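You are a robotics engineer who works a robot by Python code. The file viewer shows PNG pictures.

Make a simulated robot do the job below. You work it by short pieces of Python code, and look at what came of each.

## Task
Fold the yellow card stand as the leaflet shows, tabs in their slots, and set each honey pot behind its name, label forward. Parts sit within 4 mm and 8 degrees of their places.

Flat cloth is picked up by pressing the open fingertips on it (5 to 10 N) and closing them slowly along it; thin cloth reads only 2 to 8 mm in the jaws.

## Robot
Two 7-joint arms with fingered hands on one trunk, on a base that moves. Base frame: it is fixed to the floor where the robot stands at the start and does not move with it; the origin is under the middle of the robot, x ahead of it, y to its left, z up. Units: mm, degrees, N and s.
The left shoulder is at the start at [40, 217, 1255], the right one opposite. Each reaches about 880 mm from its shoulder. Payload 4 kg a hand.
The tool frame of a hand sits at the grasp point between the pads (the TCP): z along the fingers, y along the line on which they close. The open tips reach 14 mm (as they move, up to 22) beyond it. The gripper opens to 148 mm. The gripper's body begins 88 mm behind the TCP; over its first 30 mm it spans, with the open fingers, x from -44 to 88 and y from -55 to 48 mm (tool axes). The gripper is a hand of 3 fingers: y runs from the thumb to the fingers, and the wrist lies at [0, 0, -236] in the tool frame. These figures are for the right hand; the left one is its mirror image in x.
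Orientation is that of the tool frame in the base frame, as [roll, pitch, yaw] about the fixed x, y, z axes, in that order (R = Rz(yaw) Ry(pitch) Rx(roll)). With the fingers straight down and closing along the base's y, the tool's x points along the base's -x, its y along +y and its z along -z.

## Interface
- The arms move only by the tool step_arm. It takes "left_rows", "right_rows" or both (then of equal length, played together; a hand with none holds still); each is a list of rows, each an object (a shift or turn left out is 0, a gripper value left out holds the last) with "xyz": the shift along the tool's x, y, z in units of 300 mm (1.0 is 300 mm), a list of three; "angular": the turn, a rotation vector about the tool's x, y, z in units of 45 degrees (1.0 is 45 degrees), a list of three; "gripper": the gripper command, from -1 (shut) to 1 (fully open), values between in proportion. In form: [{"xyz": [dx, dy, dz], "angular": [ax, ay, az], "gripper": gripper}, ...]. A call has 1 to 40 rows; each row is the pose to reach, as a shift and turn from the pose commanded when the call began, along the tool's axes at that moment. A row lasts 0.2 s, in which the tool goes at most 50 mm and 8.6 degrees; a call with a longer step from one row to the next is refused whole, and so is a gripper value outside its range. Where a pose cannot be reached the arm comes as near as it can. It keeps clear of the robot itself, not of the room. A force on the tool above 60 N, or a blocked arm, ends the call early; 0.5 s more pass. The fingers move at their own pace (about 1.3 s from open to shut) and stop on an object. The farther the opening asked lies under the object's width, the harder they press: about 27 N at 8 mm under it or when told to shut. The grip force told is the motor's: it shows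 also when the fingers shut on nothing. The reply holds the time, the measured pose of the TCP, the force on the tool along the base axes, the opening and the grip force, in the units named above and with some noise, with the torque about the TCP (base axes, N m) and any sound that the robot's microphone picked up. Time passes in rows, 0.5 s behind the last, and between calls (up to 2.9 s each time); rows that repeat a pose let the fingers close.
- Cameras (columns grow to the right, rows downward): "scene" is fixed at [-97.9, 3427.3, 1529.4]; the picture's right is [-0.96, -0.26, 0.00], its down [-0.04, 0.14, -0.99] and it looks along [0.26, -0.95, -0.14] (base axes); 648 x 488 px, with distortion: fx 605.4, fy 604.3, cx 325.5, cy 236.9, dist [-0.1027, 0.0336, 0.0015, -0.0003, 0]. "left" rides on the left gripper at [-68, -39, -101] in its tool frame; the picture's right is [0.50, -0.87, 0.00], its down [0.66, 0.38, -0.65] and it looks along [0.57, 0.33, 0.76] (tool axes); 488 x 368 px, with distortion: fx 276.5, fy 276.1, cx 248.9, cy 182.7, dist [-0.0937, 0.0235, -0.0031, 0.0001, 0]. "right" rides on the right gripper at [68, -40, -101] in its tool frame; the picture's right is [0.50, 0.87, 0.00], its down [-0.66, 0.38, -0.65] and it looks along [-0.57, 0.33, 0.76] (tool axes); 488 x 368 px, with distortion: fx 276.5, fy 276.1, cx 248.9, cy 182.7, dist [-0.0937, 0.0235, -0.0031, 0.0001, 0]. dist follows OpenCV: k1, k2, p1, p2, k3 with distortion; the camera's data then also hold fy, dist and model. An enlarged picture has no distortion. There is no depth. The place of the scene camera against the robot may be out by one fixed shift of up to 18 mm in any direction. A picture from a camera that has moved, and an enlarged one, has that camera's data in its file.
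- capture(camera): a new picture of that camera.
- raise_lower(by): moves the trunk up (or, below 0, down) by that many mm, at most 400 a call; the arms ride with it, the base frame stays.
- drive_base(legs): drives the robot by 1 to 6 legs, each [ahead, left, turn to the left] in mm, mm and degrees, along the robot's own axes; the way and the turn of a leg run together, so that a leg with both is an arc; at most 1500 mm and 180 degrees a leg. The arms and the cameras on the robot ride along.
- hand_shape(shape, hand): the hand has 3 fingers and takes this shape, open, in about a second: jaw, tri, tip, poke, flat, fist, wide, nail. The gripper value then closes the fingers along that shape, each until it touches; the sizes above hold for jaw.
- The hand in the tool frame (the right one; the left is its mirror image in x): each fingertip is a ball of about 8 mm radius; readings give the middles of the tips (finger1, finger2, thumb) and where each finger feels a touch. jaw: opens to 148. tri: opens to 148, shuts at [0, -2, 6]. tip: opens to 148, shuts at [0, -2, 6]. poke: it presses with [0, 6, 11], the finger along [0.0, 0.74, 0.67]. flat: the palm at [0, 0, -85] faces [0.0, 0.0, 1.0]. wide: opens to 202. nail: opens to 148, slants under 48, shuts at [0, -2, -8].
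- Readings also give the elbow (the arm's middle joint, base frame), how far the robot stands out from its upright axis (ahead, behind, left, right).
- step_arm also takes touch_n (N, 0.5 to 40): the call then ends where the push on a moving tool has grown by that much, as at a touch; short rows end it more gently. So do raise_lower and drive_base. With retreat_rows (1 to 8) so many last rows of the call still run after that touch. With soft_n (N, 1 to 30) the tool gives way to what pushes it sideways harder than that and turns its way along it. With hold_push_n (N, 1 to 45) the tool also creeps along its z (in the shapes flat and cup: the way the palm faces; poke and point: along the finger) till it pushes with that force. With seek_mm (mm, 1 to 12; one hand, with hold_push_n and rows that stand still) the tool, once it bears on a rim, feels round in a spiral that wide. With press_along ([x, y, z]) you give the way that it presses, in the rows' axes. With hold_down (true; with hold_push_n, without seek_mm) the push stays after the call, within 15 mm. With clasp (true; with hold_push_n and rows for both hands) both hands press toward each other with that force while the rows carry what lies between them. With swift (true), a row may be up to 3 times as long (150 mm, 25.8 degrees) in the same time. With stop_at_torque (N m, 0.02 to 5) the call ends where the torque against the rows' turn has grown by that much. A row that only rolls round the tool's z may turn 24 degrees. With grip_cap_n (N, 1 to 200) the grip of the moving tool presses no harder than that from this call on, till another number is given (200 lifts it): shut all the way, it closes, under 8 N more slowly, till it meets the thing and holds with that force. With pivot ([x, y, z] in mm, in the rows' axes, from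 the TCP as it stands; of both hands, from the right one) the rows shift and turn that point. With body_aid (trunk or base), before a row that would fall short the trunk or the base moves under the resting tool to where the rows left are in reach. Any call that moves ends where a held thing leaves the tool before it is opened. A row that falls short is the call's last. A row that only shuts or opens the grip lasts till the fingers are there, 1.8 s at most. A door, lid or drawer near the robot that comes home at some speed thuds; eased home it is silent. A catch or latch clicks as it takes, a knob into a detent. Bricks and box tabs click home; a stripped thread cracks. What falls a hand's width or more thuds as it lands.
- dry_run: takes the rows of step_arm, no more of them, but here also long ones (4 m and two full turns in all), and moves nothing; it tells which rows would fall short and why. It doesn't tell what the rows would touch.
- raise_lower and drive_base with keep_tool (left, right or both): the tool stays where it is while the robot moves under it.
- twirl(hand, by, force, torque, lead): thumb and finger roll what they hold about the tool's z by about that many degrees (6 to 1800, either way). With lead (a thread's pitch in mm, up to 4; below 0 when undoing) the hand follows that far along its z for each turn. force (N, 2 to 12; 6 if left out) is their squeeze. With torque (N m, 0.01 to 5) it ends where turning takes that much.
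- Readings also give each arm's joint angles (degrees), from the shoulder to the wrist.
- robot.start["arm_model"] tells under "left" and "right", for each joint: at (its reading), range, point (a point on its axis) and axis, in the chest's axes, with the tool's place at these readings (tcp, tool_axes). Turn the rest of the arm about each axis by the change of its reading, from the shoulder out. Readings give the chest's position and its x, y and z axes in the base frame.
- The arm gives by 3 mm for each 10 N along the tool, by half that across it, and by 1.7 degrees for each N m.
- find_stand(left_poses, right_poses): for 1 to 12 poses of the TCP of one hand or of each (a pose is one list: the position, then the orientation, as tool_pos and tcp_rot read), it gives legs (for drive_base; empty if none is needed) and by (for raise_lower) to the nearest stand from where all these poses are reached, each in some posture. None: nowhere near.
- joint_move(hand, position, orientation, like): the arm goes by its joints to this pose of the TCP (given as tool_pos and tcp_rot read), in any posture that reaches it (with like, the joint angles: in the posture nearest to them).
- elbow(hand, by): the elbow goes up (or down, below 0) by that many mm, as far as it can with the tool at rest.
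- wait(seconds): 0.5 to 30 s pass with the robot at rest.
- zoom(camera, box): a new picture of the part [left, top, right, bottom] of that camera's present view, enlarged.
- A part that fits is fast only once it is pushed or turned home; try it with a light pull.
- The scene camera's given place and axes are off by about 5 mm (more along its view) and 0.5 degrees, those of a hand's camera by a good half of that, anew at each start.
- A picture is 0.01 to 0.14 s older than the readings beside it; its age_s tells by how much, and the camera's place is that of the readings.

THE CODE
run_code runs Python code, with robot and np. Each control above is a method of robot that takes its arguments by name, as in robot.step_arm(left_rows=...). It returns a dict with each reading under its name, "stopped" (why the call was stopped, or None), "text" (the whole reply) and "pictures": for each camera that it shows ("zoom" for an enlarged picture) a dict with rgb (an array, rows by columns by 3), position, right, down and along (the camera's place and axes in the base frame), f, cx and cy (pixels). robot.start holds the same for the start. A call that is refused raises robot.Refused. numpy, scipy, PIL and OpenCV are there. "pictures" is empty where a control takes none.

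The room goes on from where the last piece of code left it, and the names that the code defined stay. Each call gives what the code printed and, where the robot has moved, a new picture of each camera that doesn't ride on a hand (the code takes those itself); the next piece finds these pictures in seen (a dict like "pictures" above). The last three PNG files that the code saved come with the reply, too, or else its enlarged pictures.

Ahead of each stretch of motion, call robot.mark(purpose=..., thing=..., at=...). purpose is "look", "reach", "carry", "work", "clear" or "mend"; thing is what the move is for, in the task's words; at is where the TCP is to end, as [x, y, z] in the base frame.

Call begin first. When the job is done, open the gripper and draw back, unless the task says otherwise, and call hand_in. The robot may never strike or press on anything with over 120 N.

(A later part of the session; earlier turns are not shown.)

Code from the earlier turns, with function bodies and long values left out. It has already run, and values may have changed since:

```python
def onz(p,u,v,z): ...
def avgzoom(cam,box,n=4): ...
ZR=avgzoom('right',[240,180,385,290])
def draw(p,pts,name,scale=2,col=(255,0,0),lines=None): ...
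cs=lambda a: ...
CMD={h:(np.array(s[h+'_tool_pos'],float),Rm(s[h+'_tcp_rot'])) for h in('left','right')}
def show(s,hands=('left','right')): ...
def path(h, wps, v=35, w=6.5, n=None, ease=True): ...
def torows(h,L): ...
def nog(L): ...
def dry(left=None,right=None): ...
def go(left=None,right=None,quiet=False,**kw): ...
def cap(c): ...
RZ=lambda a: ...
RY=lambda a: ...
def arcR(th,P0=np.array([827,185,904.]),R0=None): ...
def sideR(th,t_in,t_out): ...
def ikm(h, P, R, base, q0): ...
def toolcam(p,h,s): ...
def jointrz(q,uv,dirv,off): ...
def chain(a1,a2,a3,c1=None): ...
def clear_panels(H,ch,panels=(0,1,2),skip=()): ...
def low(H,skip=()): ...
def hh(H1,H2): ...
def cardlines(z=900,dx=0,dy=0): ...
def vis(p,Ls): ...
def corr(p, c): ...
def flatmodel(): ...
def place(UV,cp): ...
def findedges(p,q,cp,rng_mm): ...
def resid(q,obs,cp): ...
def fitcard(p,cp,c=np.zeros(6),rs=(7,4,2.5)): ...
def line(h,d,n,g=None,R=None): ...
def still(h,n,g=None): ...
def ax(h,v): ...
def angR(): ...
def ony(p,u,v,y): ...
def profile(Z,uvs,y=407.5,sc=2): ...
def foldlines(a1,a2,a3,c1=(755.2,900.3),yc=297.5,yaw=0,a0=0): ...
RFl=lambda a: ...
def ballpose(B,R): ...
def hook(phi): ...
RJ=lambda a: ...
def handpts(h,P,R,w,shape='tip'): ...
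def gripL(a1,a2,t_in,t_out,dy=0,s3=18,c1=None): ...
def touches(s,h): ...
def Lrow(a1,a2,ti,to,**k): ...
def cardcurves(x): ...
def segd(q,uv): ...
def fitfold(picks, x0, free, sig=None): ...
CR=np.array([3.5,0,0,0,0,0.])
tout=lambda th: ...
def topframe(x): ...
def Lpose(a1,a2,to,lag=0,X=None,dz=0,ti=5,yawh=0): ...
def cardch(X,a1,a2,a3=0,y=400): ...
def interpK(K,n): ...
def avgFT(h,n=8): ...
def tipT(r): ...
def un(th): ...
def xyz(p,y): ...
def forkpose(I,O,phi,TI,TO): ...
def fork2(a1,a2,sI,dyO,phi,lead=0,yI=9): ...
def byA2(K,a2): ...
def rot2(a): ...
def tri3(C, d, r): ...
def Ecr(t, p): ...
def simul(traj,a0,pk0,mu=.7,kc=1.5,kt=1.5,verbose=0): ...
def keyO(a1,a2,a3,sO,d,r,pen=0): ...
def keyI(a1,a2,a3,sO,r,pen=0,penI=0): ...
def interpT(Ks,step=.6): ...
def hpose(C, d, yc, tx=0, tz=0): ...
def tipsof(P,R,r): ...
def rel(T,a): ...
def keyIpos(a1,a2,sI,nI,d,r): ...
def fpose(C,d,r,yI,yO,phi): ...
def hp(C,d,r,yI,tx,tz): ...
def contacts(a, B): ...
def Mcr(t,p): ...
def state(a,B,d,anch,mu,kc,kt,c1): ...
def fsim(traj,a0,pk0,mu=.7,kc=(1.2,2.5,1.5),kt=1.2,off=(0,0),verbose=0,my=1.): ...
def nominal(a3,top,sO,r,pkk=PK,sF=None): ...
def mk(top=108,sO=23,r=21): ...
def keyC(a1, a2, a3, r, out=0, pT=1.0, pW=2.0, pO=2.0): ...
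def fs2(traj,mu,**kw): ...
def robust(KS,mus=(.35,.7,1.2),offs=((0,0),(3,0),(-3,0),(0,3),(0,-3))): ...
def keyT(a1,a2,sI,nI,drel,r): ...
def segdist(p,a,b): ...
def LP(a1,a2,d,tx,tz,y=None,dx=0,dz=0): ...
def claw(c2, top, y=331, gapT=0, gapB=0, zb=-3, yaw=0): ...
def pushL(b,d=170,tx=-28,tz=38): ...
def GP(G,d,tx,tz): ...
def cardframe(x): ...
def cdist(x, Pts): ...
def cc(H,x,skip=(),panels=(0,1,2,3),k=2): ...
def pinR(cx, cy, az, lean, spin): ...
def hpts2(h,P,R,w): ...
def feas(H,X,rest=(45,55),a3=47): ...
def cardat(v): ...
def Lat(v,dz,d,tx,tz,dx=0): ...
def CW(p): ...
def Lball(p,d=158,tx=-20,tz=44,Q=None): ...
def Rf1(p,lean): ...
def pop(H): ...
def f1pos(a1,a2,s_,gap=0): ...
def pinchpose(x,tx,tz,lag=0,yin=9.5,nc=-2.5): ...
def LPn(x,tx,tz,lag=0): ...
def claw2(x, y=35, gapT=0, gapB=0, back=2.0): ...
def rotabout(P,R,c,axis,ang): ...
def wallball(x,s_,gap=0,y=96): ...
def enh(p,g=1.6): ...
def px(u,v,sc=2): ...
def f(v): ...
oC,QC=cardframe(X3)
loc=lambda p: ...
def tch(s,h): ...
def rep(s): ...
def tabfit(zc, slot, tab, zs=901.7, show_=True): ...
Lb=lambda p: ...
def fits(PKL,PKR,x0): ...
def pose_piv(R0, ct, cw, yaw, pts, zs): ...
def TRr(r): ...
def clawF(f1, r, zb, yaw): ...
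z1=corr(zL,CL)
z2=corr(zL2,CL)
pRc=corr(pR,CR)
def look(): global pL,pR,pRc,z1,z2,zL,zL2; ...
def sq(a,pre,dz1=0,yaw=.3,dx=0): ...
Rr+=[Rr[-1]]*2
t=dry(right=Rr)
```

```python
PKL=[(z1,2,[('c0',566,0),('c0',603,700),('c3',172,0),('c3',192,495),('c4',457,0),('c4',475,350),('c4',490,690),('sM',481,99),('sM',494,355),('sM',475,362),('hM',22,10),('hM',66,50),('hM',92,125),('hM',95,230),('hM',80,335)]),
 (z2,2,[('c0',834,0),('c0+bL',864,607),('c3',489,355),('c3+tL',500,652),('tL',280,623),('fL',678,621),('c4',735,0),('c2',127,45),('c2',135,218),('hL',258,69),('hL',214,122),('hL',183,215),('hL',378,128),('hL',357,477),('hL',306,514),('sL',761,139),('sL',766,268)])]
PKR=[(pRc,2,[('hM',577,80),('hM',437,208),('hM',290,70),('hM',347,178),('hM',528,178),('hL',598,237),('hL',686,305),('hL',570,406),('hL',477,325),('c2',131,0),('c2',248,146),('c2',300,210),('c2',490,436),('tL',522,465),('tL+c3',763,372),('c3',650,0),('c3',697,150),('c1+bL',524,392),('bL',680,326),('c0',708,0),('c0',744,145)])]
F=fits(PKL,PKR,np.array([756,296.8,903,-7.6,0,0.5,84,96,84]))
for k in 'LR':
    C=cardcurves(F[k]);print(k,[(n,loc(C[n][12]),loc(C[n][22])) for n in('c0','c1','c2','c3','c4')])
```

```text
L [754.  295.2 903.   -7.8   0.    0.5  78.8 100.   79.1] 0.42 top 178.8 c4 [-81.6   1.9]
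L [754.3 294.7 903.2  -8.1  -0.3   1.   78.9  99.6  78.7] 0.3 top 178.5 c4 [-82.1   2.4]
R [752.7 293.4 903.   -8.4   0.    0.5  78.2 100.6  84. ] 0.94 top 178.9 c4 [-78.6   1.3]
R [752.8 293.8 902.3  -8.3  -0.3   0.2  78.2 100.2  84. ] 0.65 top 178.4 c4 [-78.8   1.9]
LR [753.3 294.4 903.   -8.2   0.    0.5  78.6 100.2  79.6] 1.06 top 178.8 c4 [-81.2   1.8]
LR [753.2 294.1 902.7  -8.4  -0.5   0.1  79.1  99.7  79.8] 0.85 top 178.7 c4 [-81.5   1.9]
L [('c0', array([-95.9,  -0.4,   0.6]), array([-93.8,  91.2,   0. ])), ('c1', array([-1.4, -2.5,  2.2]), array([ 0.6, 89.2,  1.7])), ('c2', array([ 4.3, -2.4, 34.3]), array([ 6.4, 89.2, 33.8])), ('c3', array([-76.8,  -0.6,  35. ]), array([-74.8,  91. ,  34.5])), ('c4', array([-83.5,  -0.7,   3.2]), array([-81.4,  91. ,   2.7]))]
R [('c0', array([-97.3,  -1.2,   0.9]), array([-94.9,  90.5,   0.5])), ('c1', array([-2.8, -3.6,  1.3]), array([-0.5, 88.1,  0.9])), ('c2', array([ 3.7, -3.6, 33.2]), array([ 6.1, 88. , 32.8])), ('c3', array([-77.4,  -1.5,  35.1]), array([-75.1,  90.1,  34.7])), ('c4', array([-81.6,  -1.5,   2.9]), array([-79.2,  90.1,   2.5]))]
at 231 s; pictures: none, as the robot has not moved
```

```python
P0,R0=CMD['right']
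Rr=[(P0+QC@np.array(d,float),R0,None) for d in([1.5,0,.7],[4,0,2],[7,0,3.5],[9.5,0,5.5],[11,0,8],[11.5,0,11],[11.5,0,13],[11.5,0,13],[11.5,0,13])]
robot.mark(purpose='clear',thing='card stand',at=[float(a) for a in Rr[-1][0]])
s=go(right=Rr);show(s,['left']);rep(s)
```

```text
t 232.7 stopped: None
  right pos [755.1, 344.2, 956.6] rot [178.5, -2.6, -156.5] F [0.2, -0.5, 0.1] M [0.01, -0.01, 0.0] w 97.3 gf 0.0
    tips [[48.6, 27.9, 6.0], [-47.8, 27.9, 6.4], [0.3, -56.4, 6.4]] q [99.3, 11.0, -99.1, 84.4, -108.8, 101.3, 107.4]
  > left_mean force: [-2.3, 0.88, 8.54]
  > left_touch: [-, [17.2, 5.2, 11.1], -]
  > right_mean force: [-0.35, 0.05, -0.28]
  > right joints allow a turn about the tool's z of: [70.0, -280.0]
t 232.7 stopped: None
  left pos [669.9, 384.0, 919.0] rot [151.0, 49.0, 78.9] F [-2.7, 1.0, 9.5] M [0.08, -0.09, 0.0] w 8.0 gf 0.0
    tips [[-10.2, 5.7, 6.4], [9.7, 6.0, 6.5], [0.4, -13.1, 6.1]] q [42.1, 45.7, -53.9, 134.2, -141.3, 64.8, -120.7]
  > left_mean force: [-2.3, 0.88, 8.54]
  > left_touch: [-, [17.2, 5.2, 11.1], -]
  > right_mean force: [-0.35, 0.05, -0.28]
  > right joints allow a turn about the tool's z of: [70.0, -280.0]
left [array([-88.4,  66.8,  23.8]), array([-87.1,  79.8,   8.9]), array([-104.9,   68.3,   10. ])] touch [None, array([-85.4,  81.3,   0.3]), None]
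  cmd-meas [ 1.5 -0.9 -3.1] [ 0.2  0.4 -0.4]
right [array([-62.8,  46.4,  52.5]), array([20.4, 94.9, 47.8]), array([21.3, -2.1, 47.7])] touch None
  cmd-meas [0.7 1.8 1.4] [ 0.2 -0.4 -0. ]
at 233 s; pictures: scene
```

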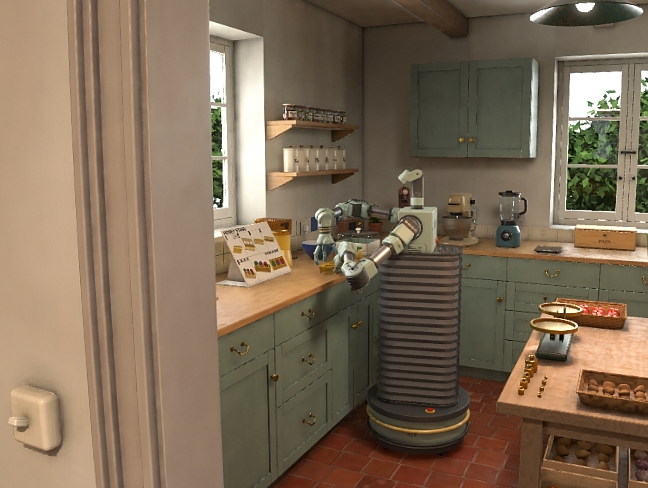

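```python
look()
```

```text
at 233 s; pictures: b.png, r.png, a.png
```

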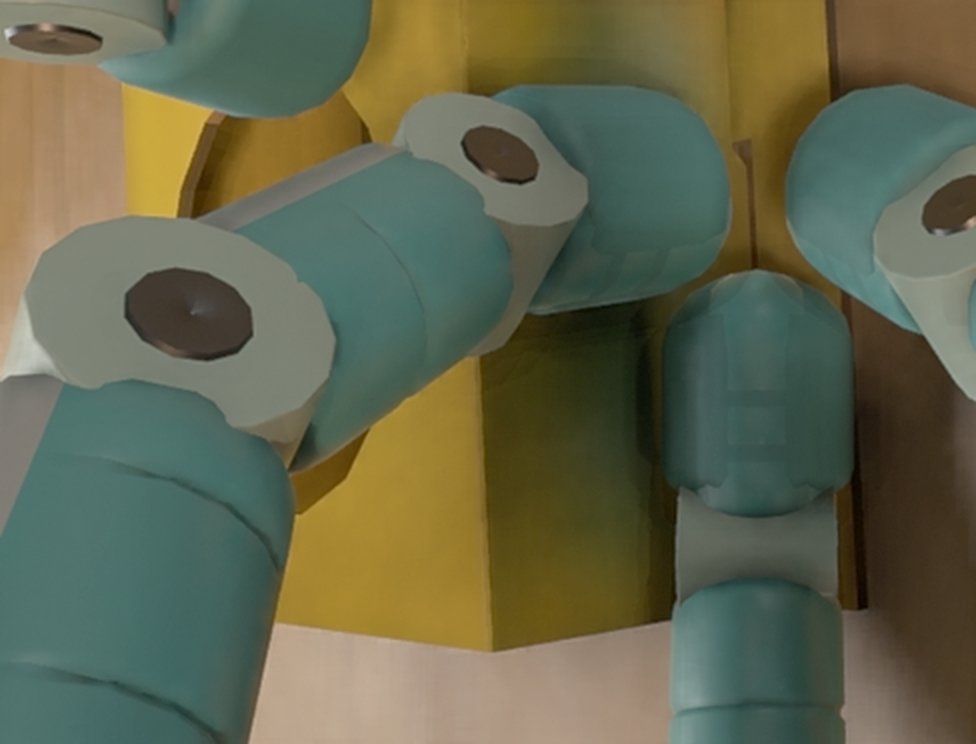

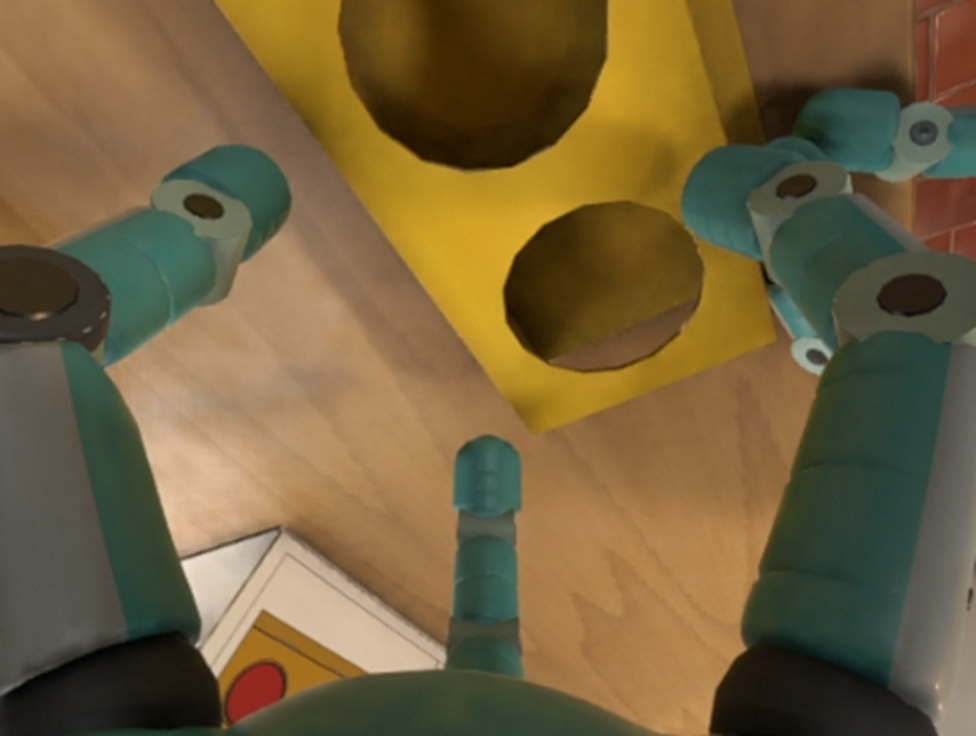

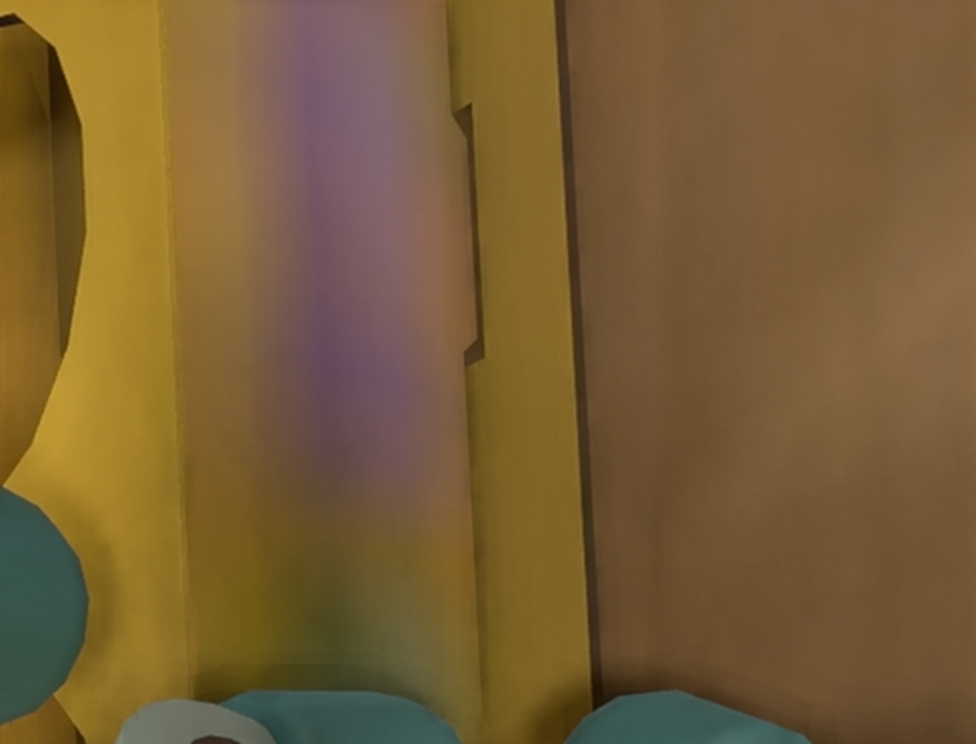

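```python
names=[k for k,v in globals().items() if isinstance(v,dict) and 'rgb' in v]
print([(k,np.round(globals()[k]['position']).tolist(),round(globals()[k]['f'])) for k in names])
import os;print(sorted(os.listdir('.')))
zs=avgzoom('scene',[215,215,305,290],6);draw(zs,None,'a.png',2)
```

```text
[('ZL', [-98.0, 3427.0, 1529.0], 4190), ('ZC', [-98.0, 3427.0, 1529.0], 4897), ('ZR', [378.0, -106.0, 1322.0], 896), ('ZH', [-98.0, 3427.0, 1529.0], 3906), ('ZCf', [-84.0, 3428.0, 1548.0], 4897), ('ZP0', [378.0, -106.0, 1322.0], 923), ('ZP1', [-98.0, 3427.0, 1529.0], 8931), ('ZJ', [-98.0, 3427.0, 1529.0], 3915), ('R1', [629.0, 239.0, 1321.0], 276), ('L1', [679.0, 580.0, 1255.0], 276), ('Z2', [629.0, 239.0, 1321.0], 575), ('Z3', [629.0, 239.0, 1321.0], 487), ('ZS2', [-98.0, 3427.0, 1529.0], 3919), ('R2', [719.0, 258.0, 1162.0], 276), ('L2', [681.0, 507.0, 1179.0], 276), ('Z', [733.0, 265.0, 1072.0], 533), ('Z4', [719.0, 258.0, 1162.0], 511), ('R3', [718.0, 257.0, 1073.0], 276), ('Z5', [718.0, 257.0, 1073.0], 372), ('R4', [826.0, 106.0, 1026.0], 276), ('L4', [729.0, 446.0, 1033.0], 276), ('R4z', [826.0, 106.0, 1026.0], 251), ('L4z', [729.0, 446.0, 1033.0], 251), ('p', [580.0, 418.0, 1019.0], 773), ('R5', [827.0, 108.0, 1001.0], 251), ('ZA50', [-98.0, 3427.0, 1529.0], 6128), ('ZB50', [-98.0, 3427.0, 1529.0], 6128), ('Rv', [614.0, 276.0, 992.0], 276), ('ZJf', [-84.0, 3428.0, 1548.0], 3915), ('ZPK', [-98.0, 3427.0, 1529.0], 4329), ('ZA60', [-98.0, 3427.0, 1529.0], 4675), ('ZA113', [-98.0, 3427.0, 1529.0], 4675), ('ZB113', [-98.0, 3427.0, 1529.0], 4675), ('Lv', [791.0, 441.0, 1064.0], 276), ('RJ1', [624.0, 161.0, 1020.0], 276), ('LP1', [869.0, 546.0, 938.0], 276), ('Lq', [789.0, 442.0, 1063.0], 276), ('Rq', [611.0, 276.0, 989.0], 276), ('pl', [561.0, 418.0, 1034.0], 276), ('pr', [701.0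, 261.0, 1056.0], 276), ('ps', [-98.0, 3427.0, 1529.0], 605), ('LU', [816.0, 493.0, 1062.0], 276), ('RU', [615.0, 274.0, 992.0], 276), ('ZF', [806.0, 490.0, 1071.0], 340), ('Zc', [730.0, 267.0, 1073.0], 533), ('LF75', [758.0, 472.0, 1116.0], 276), ('LF118', [741.0, 464.0, 1082.0], 276), ('LG', [761.0, 493.0, 1068.0], 276), ('RG', [615.0, 276.0, 992.0], 276), ('LH', [754.0, 518.0, 1090.0], 276), ('RH_', [614.0, 276.0, 991.0], 276), ('LC', [643.0, 465.0, 1024.0], 276), ('RC', [684.0, 212.0, 1056.0], 276), ('LM', [559.0, 425.0, 1047.0], 276), ('RM', [725.0, 261.0, 1050.0], 276), ('LN', [660.0, 453.0, 1030.0], 276), ('RN_', [738.0, 263.0, 1080.0], 276), ('zs', [-98.0, 3427.0, 1529.0], 4902), ('LO', [781.0, 469.0, 1054.0], 276), ('RO', [646.0, 230.0, 992.0], 276), ('LV', [595.0, 491.0, 1035.0], 276), ('RV', [738.0, 267.0, 1081.0], 276), ('pL', [588.0, 407.0, 1017.0], 276), ('pR', [712.0, 281.0, 1060.0], 276), ('pS', [-98.0, 3427.0, 1529.0], 605), ('zL', [588.0, 407.0, 1017.0], 717), ('zL2', [588.0, 407.0, 1017.0], 652), ('zR', [701.0, 262.0, 1055.0], 790), ('zc', [578.0, 418.0, 1017.0], 746), ('pLc', [578.0, 418.0, 1017.0], 276), ('pRc', [709.0, 283.0, 1061.0], 276), ('z1', [586.0, 407.0, 1015.0], 717), ('z2', [586.0, 407.0, 1015.0], 652), ('z3', [698.0, 264.0, 1055.0], 790), ('pL2', [580.0, 418.0, 1019.0], 276), ('pR2', [701.0, 262.0, 1055.0], 276)]
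['.link', '.mark', '.new', '.shown', 'a.png', 'b.png', 'c.png', 'l.png', 'l0.png', 'l2.png', 'now.json', 'pics', 'printed.txt', 'r.png', 'r2.png', 's.png', 'z.png', 'z1.png', 'z2.png', 'z3.png']
at 233 s; pictures: a.png
```

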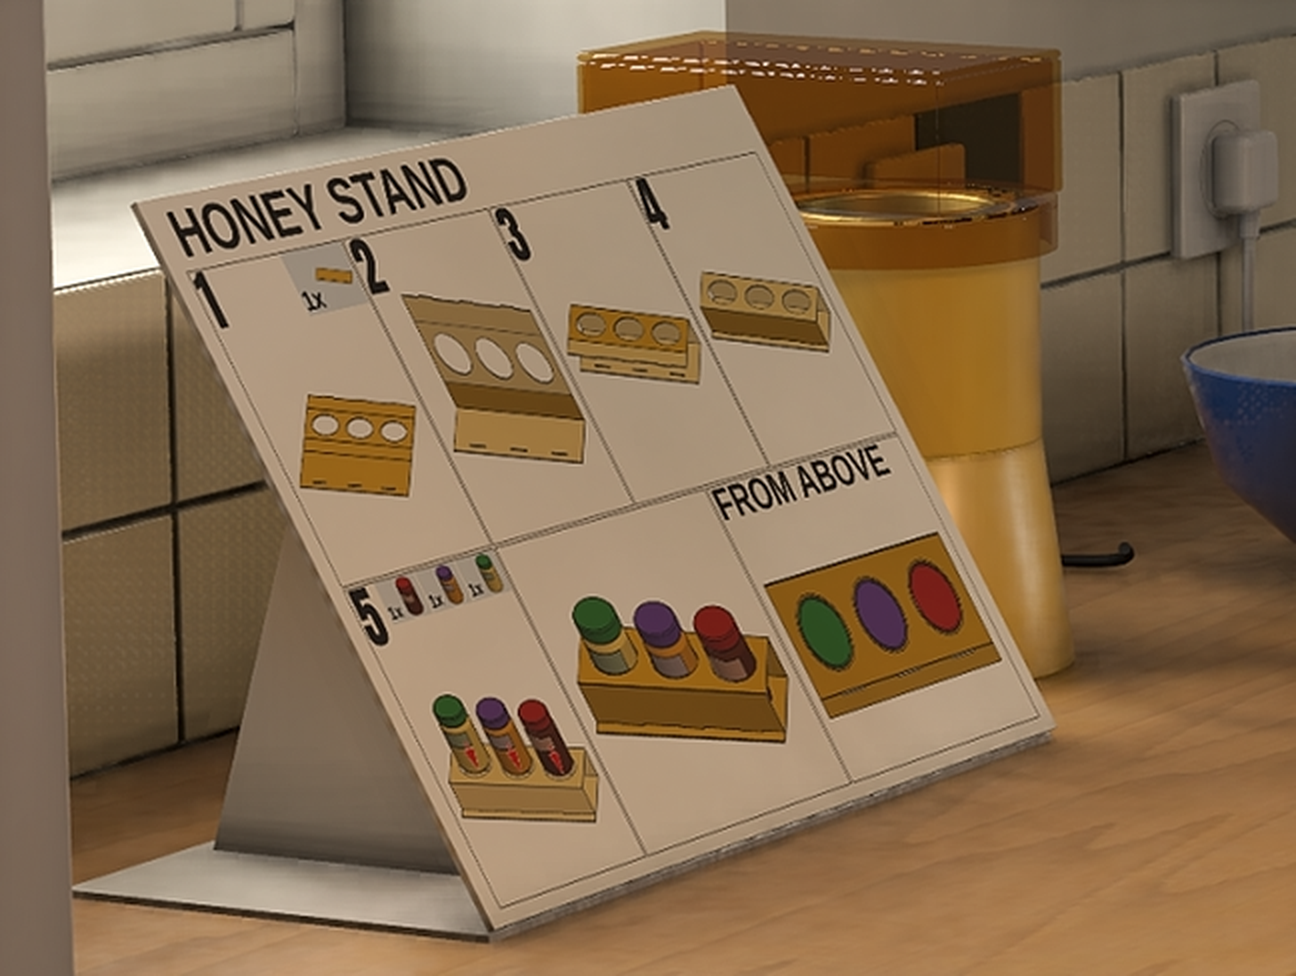

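```python
def sqp(xb,zb,z1_,yaw=-.8):
    L_=84.;f1=np.array([xb-np.sqrt(L_**2-(z1_-zb)**2),49.,z1_]);return clawF(CW(f1),56,zb,yaw)+(None,)
Rr=[sqp(*a) for a in((20,46,51.5),(17.5,41.5,47),(15.5,38.5,44),(14.5,36.5,42),(13.5,34.5,40),(12.3,33.3,38.7),(11,32.7,38),(9.7,32.6,38),(8.5,32.6,38))];Rr+=[Rr[-1]]*2
L=still('left',4)+[Lb([-85.8+d,80,5.5]) for d in(.2,.4,.6,.8,1,1,1)]
robot.mark(purpose='work',thing='walls of the card stand',at=[float(a) for a in Rr[-1][0]])
s=go(left=L,right=Rr);rep(s)
```

```text
t 235.5 stopped: None
  left pos [670.3, 384.1, 919.3] rot [151.1, 48.9, 79.2] F [-3.9, 2.3, 9.6] M [0.09, -0.01, 0.03] w 7.7 gf 0.1
    tips [[-10.2, 5.7, 6.4], [10.2, 4.6, 5.5], [0.4, -13.1, 6.1]] q [42.1, 45.7, -53.9, 134.2, -141.1, 64.8, -120.7]
  right pos [747.0, 346.7, 947.4] rot [177.7, -3.6, -157.6] F [8.7, -3.1, 13.6] M [0.04, 0.46, 0.03] w 94.7 gf 0.1
    tips [[47.5, 26.1, 6.4], [-48.9, 27.7, 6.1], [0.7, -55.7, 5.5]] q [97.9, 11.4, -98.8, 85.6, -108.7, 100.9, 109.5]
  > left_mean force: [-3.59, 1.95, 9.29]
  > left_touch: [-, [17.0, 3.8, 11.6], -]
  > right_mean force: [8.25, -2.28, 13.14]
  > right_touch: [[48.6, 27.2, 15.6], [-45.1, 28.9, 10.5], [3.2, -53.9, 10.6]]
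  > left joints allow a turn about the tool's z of: [110.0, -340.0]
  > right joints allow a turn about the tool's z of: [90.0, -280.0]
left [array([-88. ,  66.9,  24.1]), array([-88.4,  80.6,   8.9]), array([-104.5,   68.4,   10.3])] touch [None, array([-86.1,  80.6,   0. ]), None]
  cmd-meas [ 2.1 -1.1 -3.4] [ 0.3  0.2 -0.3]
right [array([-69.3,  48. ,  44. ]), array([13.9, 96.3, 38.4]), array([11.2, -0.7, 38.7])] touch [array([-71.5,  48.5,  35. ]), array([ 9.7, 95.5, 34.3]), array([ 7.8, -0.3, 33.9])]
  cmd-meas [-4.2  0.4 -6. ] [ 0.5 -0.4 -0.1]
at 236 s; pictures: scene
```

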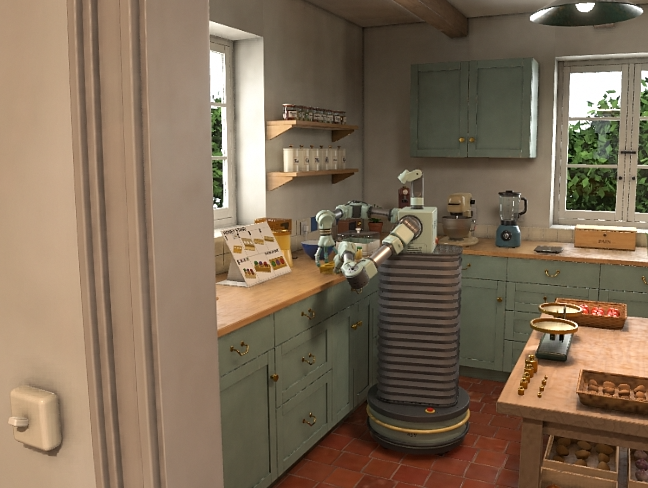

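```python
look()
```

```text
at 236 s; pictures: b.png, r.png, a.png
```

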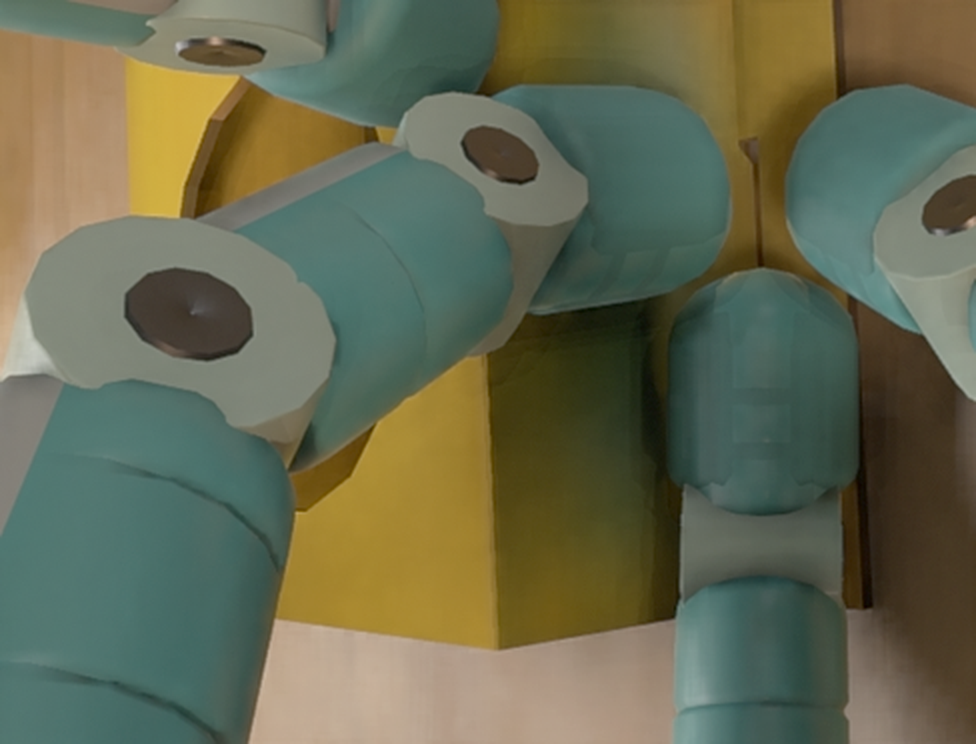

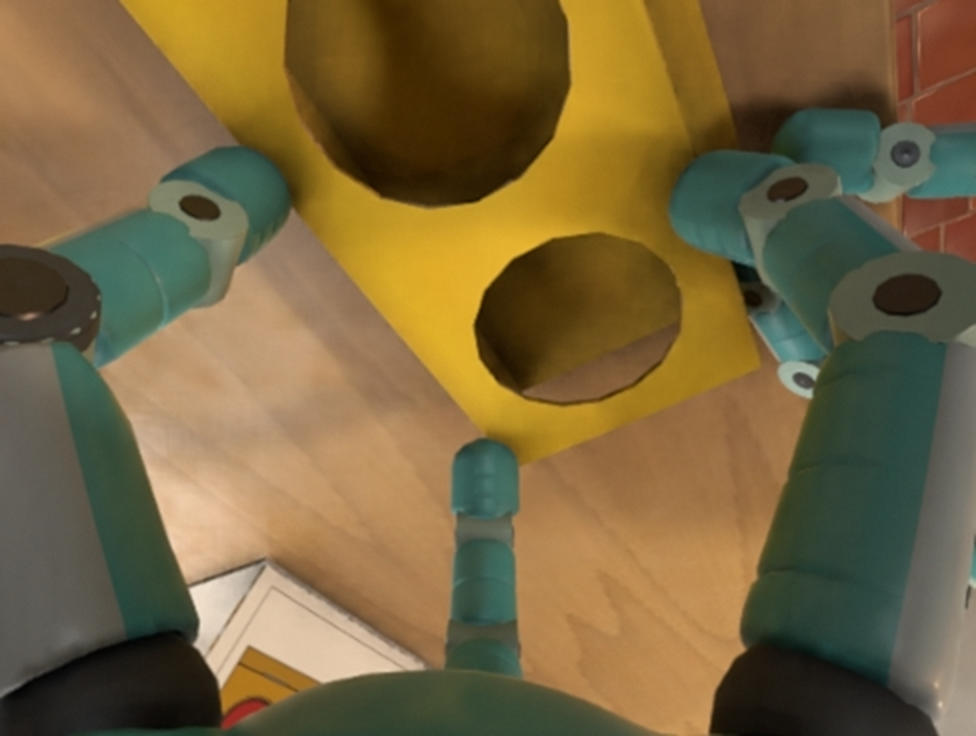

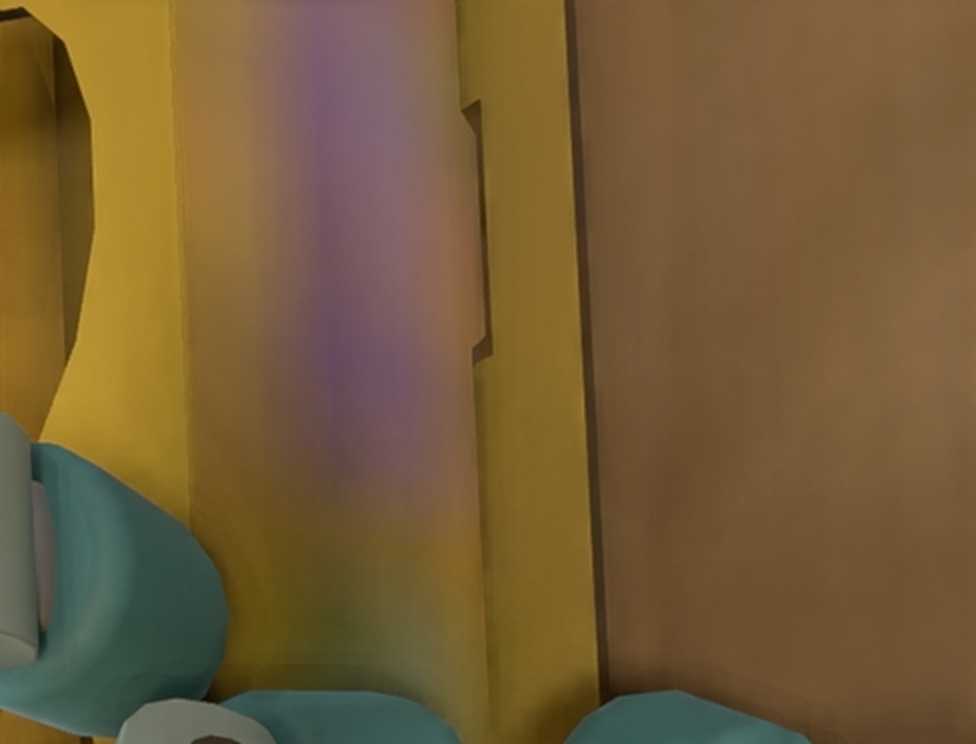

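```python
zs=avgzoom('scene',[262,244,292,272],8);draw(zs,None,'a.png',2)
zs2=avgzoom('scene',[250,248,274,274],8);draw(zs2,None,'b.png',2)
draw(ZR,None,'c.png',2)
```

```text
at 236 s; pictures: a.png, b.png, c.png
```

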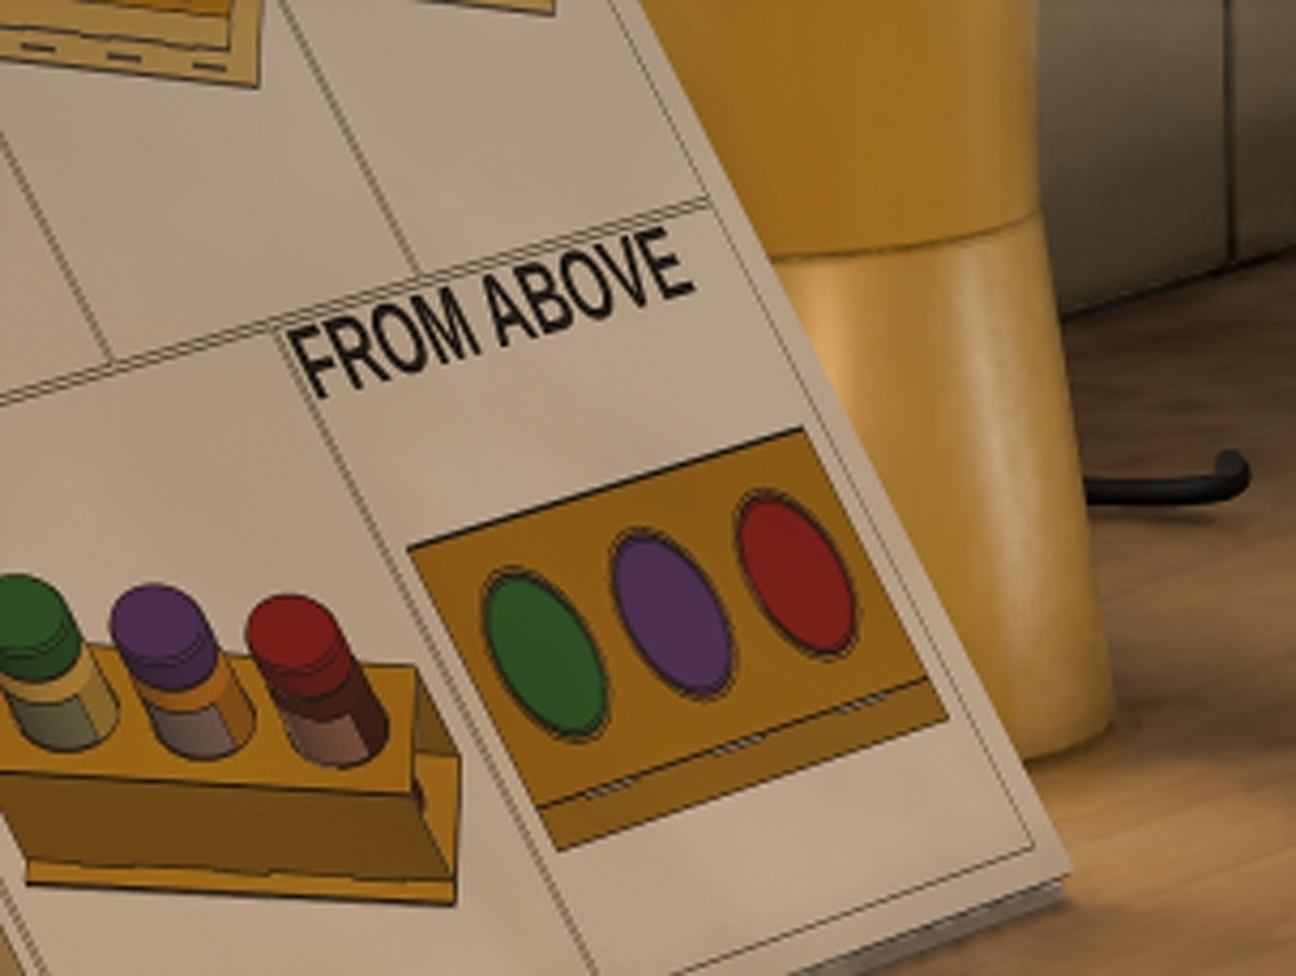

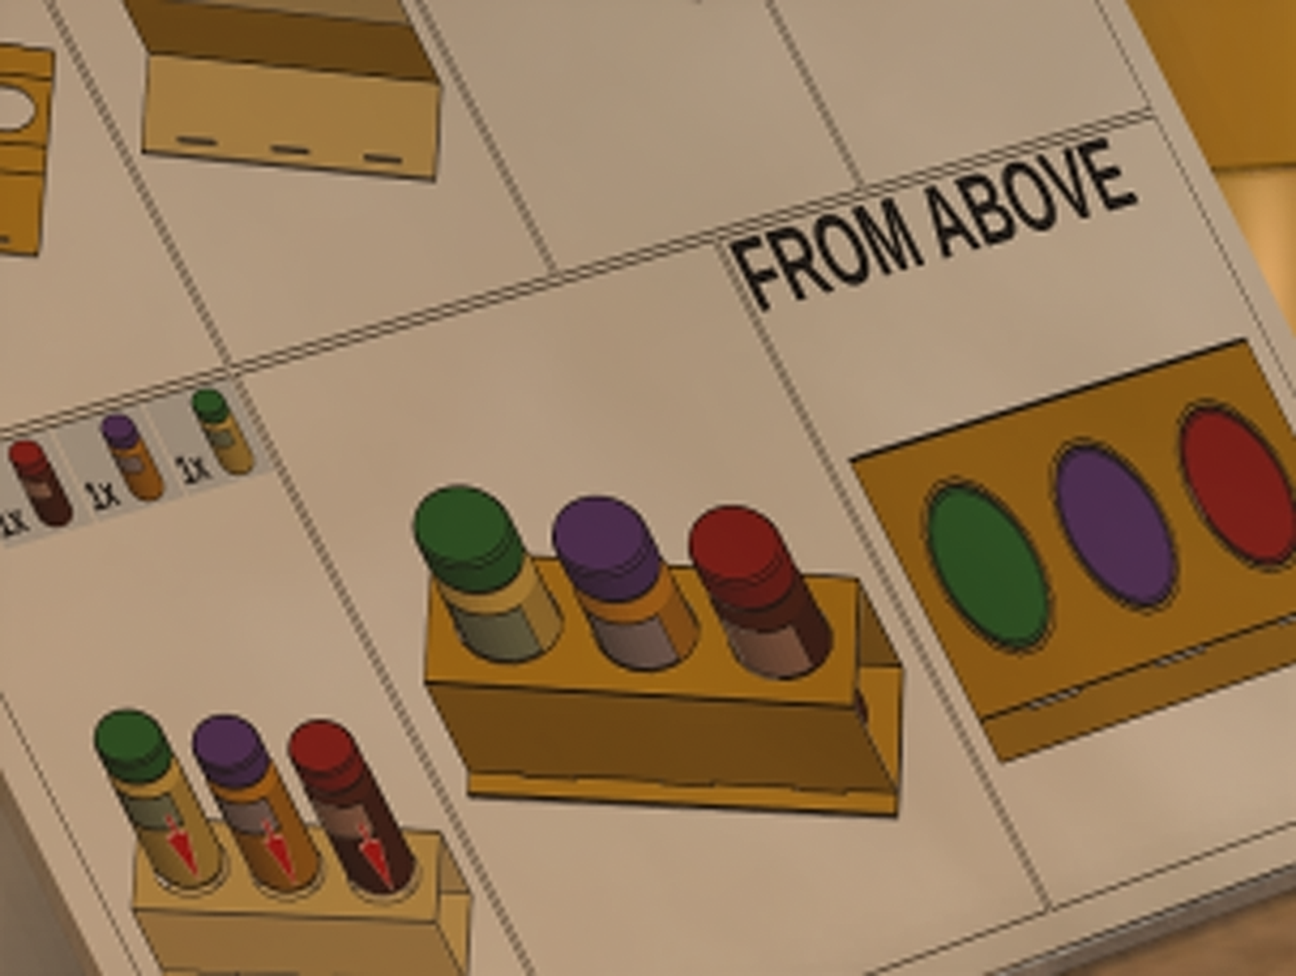

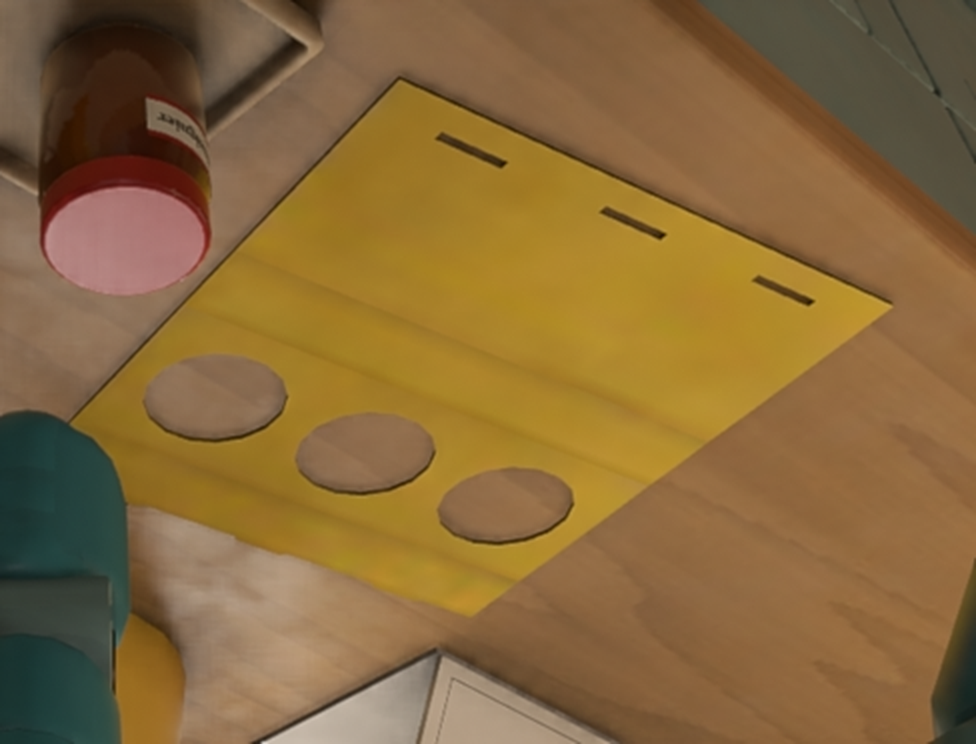

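```python
zA=avgzoom('right',[290,0,400,85],5);zB=avgzoom('right',[220,110,400,245],5);zC=avgzoom('right',[50,0,310,120],5)
draw(enh(zA,1.2),None,'a.png',2);draw(enh(zB,1.6),None,'b.png',2);draw(enh(zC,1.6),None,'c.png',2)
print(loc(corr(zA,CR)['position']),loc(z1['position']))
```

```text
[-52.2 -20.  150.1] [-181.    90.1  115.3]
at 236 s; pictures: a.png, b.png, c.png
```

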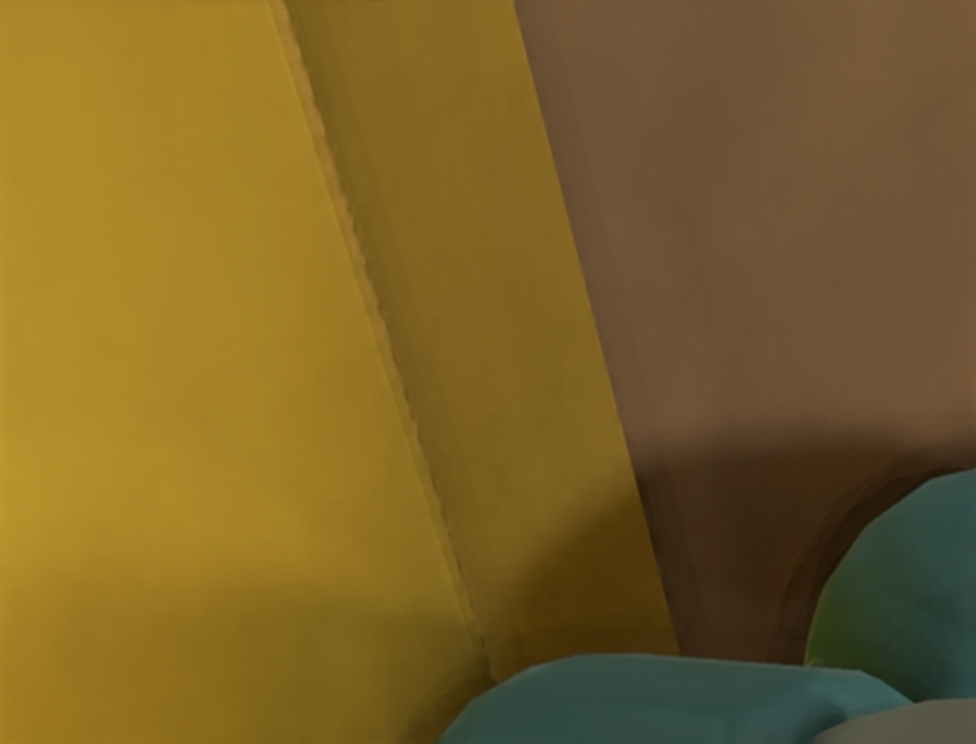

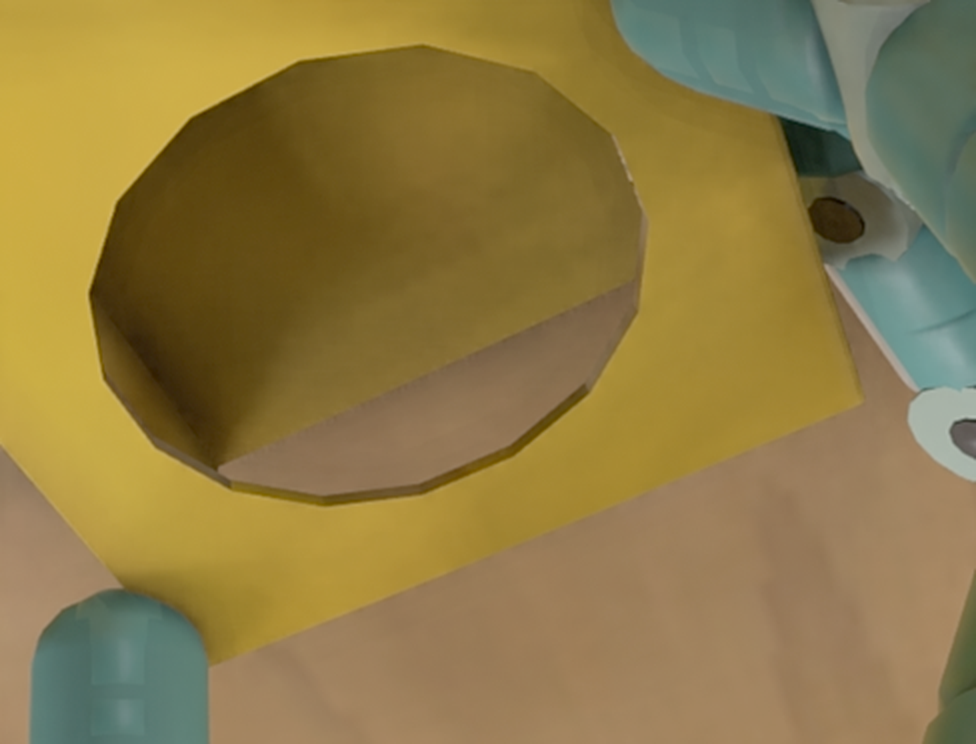

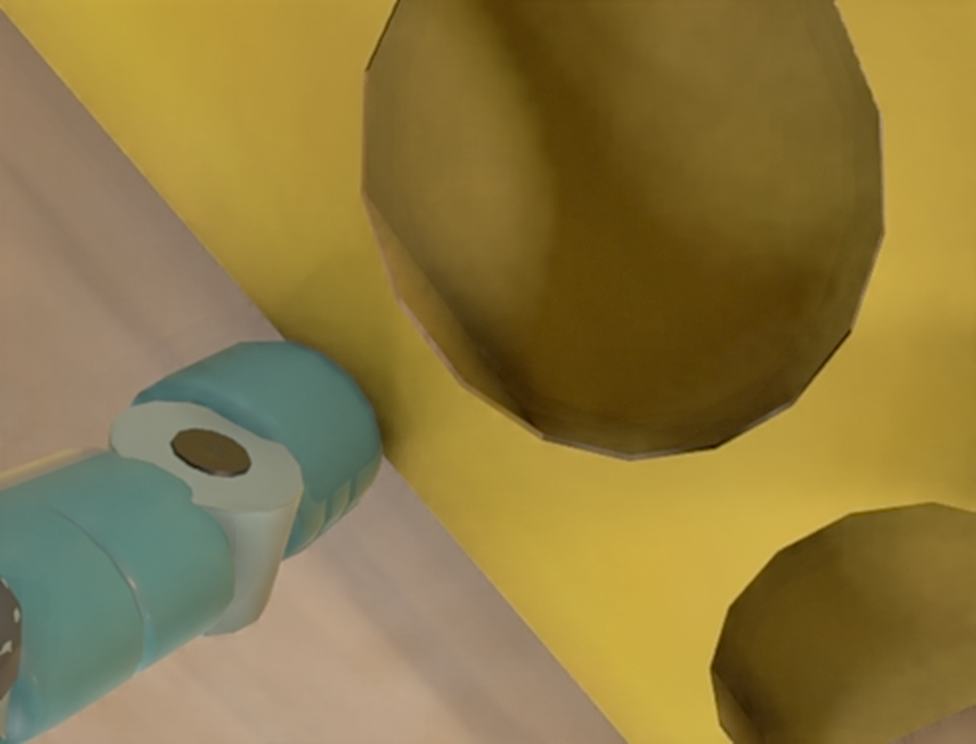

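```python
zAc=corr(zA,CR);zBc=corr(zB,CR);zCc=corr(zC,CR)
def xz_(p,uv,z): return QC.T@(onz(p,*px(*uv),901+z)-oC)
def xat(p,uvs,z,y0):
    A=np.array([xz_(p,a,z) for a in uvs]);k=np.polyfit(A[:,1],A[:,0],1);return round(float(np.polyval(k,y0)),2),round(float(np.degrees(-k[0])),2),A[:,1].round()
for zb in(0.7,2.):
    print('zb',zb)
    print(' R c0',xat(zAc,[(515,0),(600,335),(681,655)],zb,20),'sil',xat(zAc,[(285,0),(380,315),(494,682)],zb+31.9,20),'top edge',xat(zAc,[(272,0),(369,315),(468,620)],zb+32.6,20))
    print(' R c1',xat(zBc,[(95,295),(218,465)],zb,90),'c2',xat(zBc,[(0,445),(125,588)],zb+32.6,90),'c3',xat(zBc,[(780,120),(862,401)],zb+32.2,90),'ends',xz_(zBc,(218,466),zb).round(1),xz_(zBc,(632,283),zb).round(1),xz_(zBc,(862,401),zb+32.6).round(1),xz_(zBc,(212,665),zb+32.6).round(1))
    print(' R c2',xat(zCc,[(0,10),(283,340),(385,455),(628,744)],zb+32.6,20))
    H=np.array([xz_(zBc,a,zb+32.6) for a in[(423,44),(537,72),(613,136),(648,222),(638,313),(591,391),(516,455),(421,494),(325,505),(231,490),(154,444),(104,378),(90,294),(117,203),(190,118),(302,60)]]);print(' hole L',H.mean(0).round(2),np.linalg.norm(H[:,:2]-H.mean(0)[:2],axis=1).round(1))
    print(' L c0',xat(z1,[(564,0),(601,700)],zb,20),'slot front',xat(z1,[(480,99),(492,354)],zb,20),'c3',xat(z1,[(171,0),(191,520)],zb+32.2,20),'c4',xat(z1,[(456,0),(472,348),(488,690)],zb+.8,20))
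```

```text
zb 0.7
 R c0 (-96.31, -1.72, array([19., 39., 62.])) sil (-77.29, -1.94, array([ 5., 20., 40.])) top edge (-76.69, -1.6, array([ 5., 19., 36.]))
 R c1 (-0.69, -1.9, array([ 71., 104.])) c2 (6.72, -1.14, array([62., 88.])) c3 (-75.03, -2.44, array([ 70., 109.])) ends [ -0.1 104.6   0.7] [-59.5 107.5   0.7] [-74.1 109.   33.3] [  5.  105.4  33.3]
 R c2 (4.82, -1.71, array([-48., -14.,   2.,  55.]))
 hole L [-34.61  66.98  33.3 ] [27.6 27.7 27.6 27.8 28.  28.  28.  27.7 27.5 27.7 27.5 27.7 27.8 27.8
 27.8 27.7]
 L c0 (-94.2, -1.1, array([-21.,  53.])) slot front (-81.79, -1.32, array([-16.,  12.])) c3 (-70.75, -1.28, array([-16.,  35.])) c4 (-79.64, -1.33, array([-28.,  11.,  48.]))
zb 2.0
 R c0 (-95.92, -1.72, array([19., 38., 61.])) sil (-76.99, -1.94, array([ 5., 19., 39.])) top edge (-76.4, -1.6, array([ 4., 19., 35.]))
 R c1 (-1.1, -1.9, array([ 70., 103.])) c2 (6.09, -1.14, array([61., 87.])) c3 (-74.73, -2.44, array([ 69., 108.])) ends [ -0.6 103.5   2. ] [-59.4 106.3   2. ] [-73.9 107.5  34.6] [  4.4 104.   34.6]
 R c2 (4.2, -1.71, array([-48., -14.,   2.,  55.]))
 hole L [-34.8   66.01  34.6 ] [27.3 27.4 27.3 27.5 27.7 27.7 27.7 27.4 27.2 27.4 27.2 27.4 27.5 27.5
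 27.5 27.4]
 L c0 (-95.2, -1.1, array([-20.,  53.])) slot front (-82.93, -1.32, array([-15.,  13.])) c3 (-72.52, -1.28, array([-15.,  36.])) c4 (-80.82, -1.33, array([-27.,  12.,  49.]))
at 236 s; pictures: none, as the robot has not moved
```

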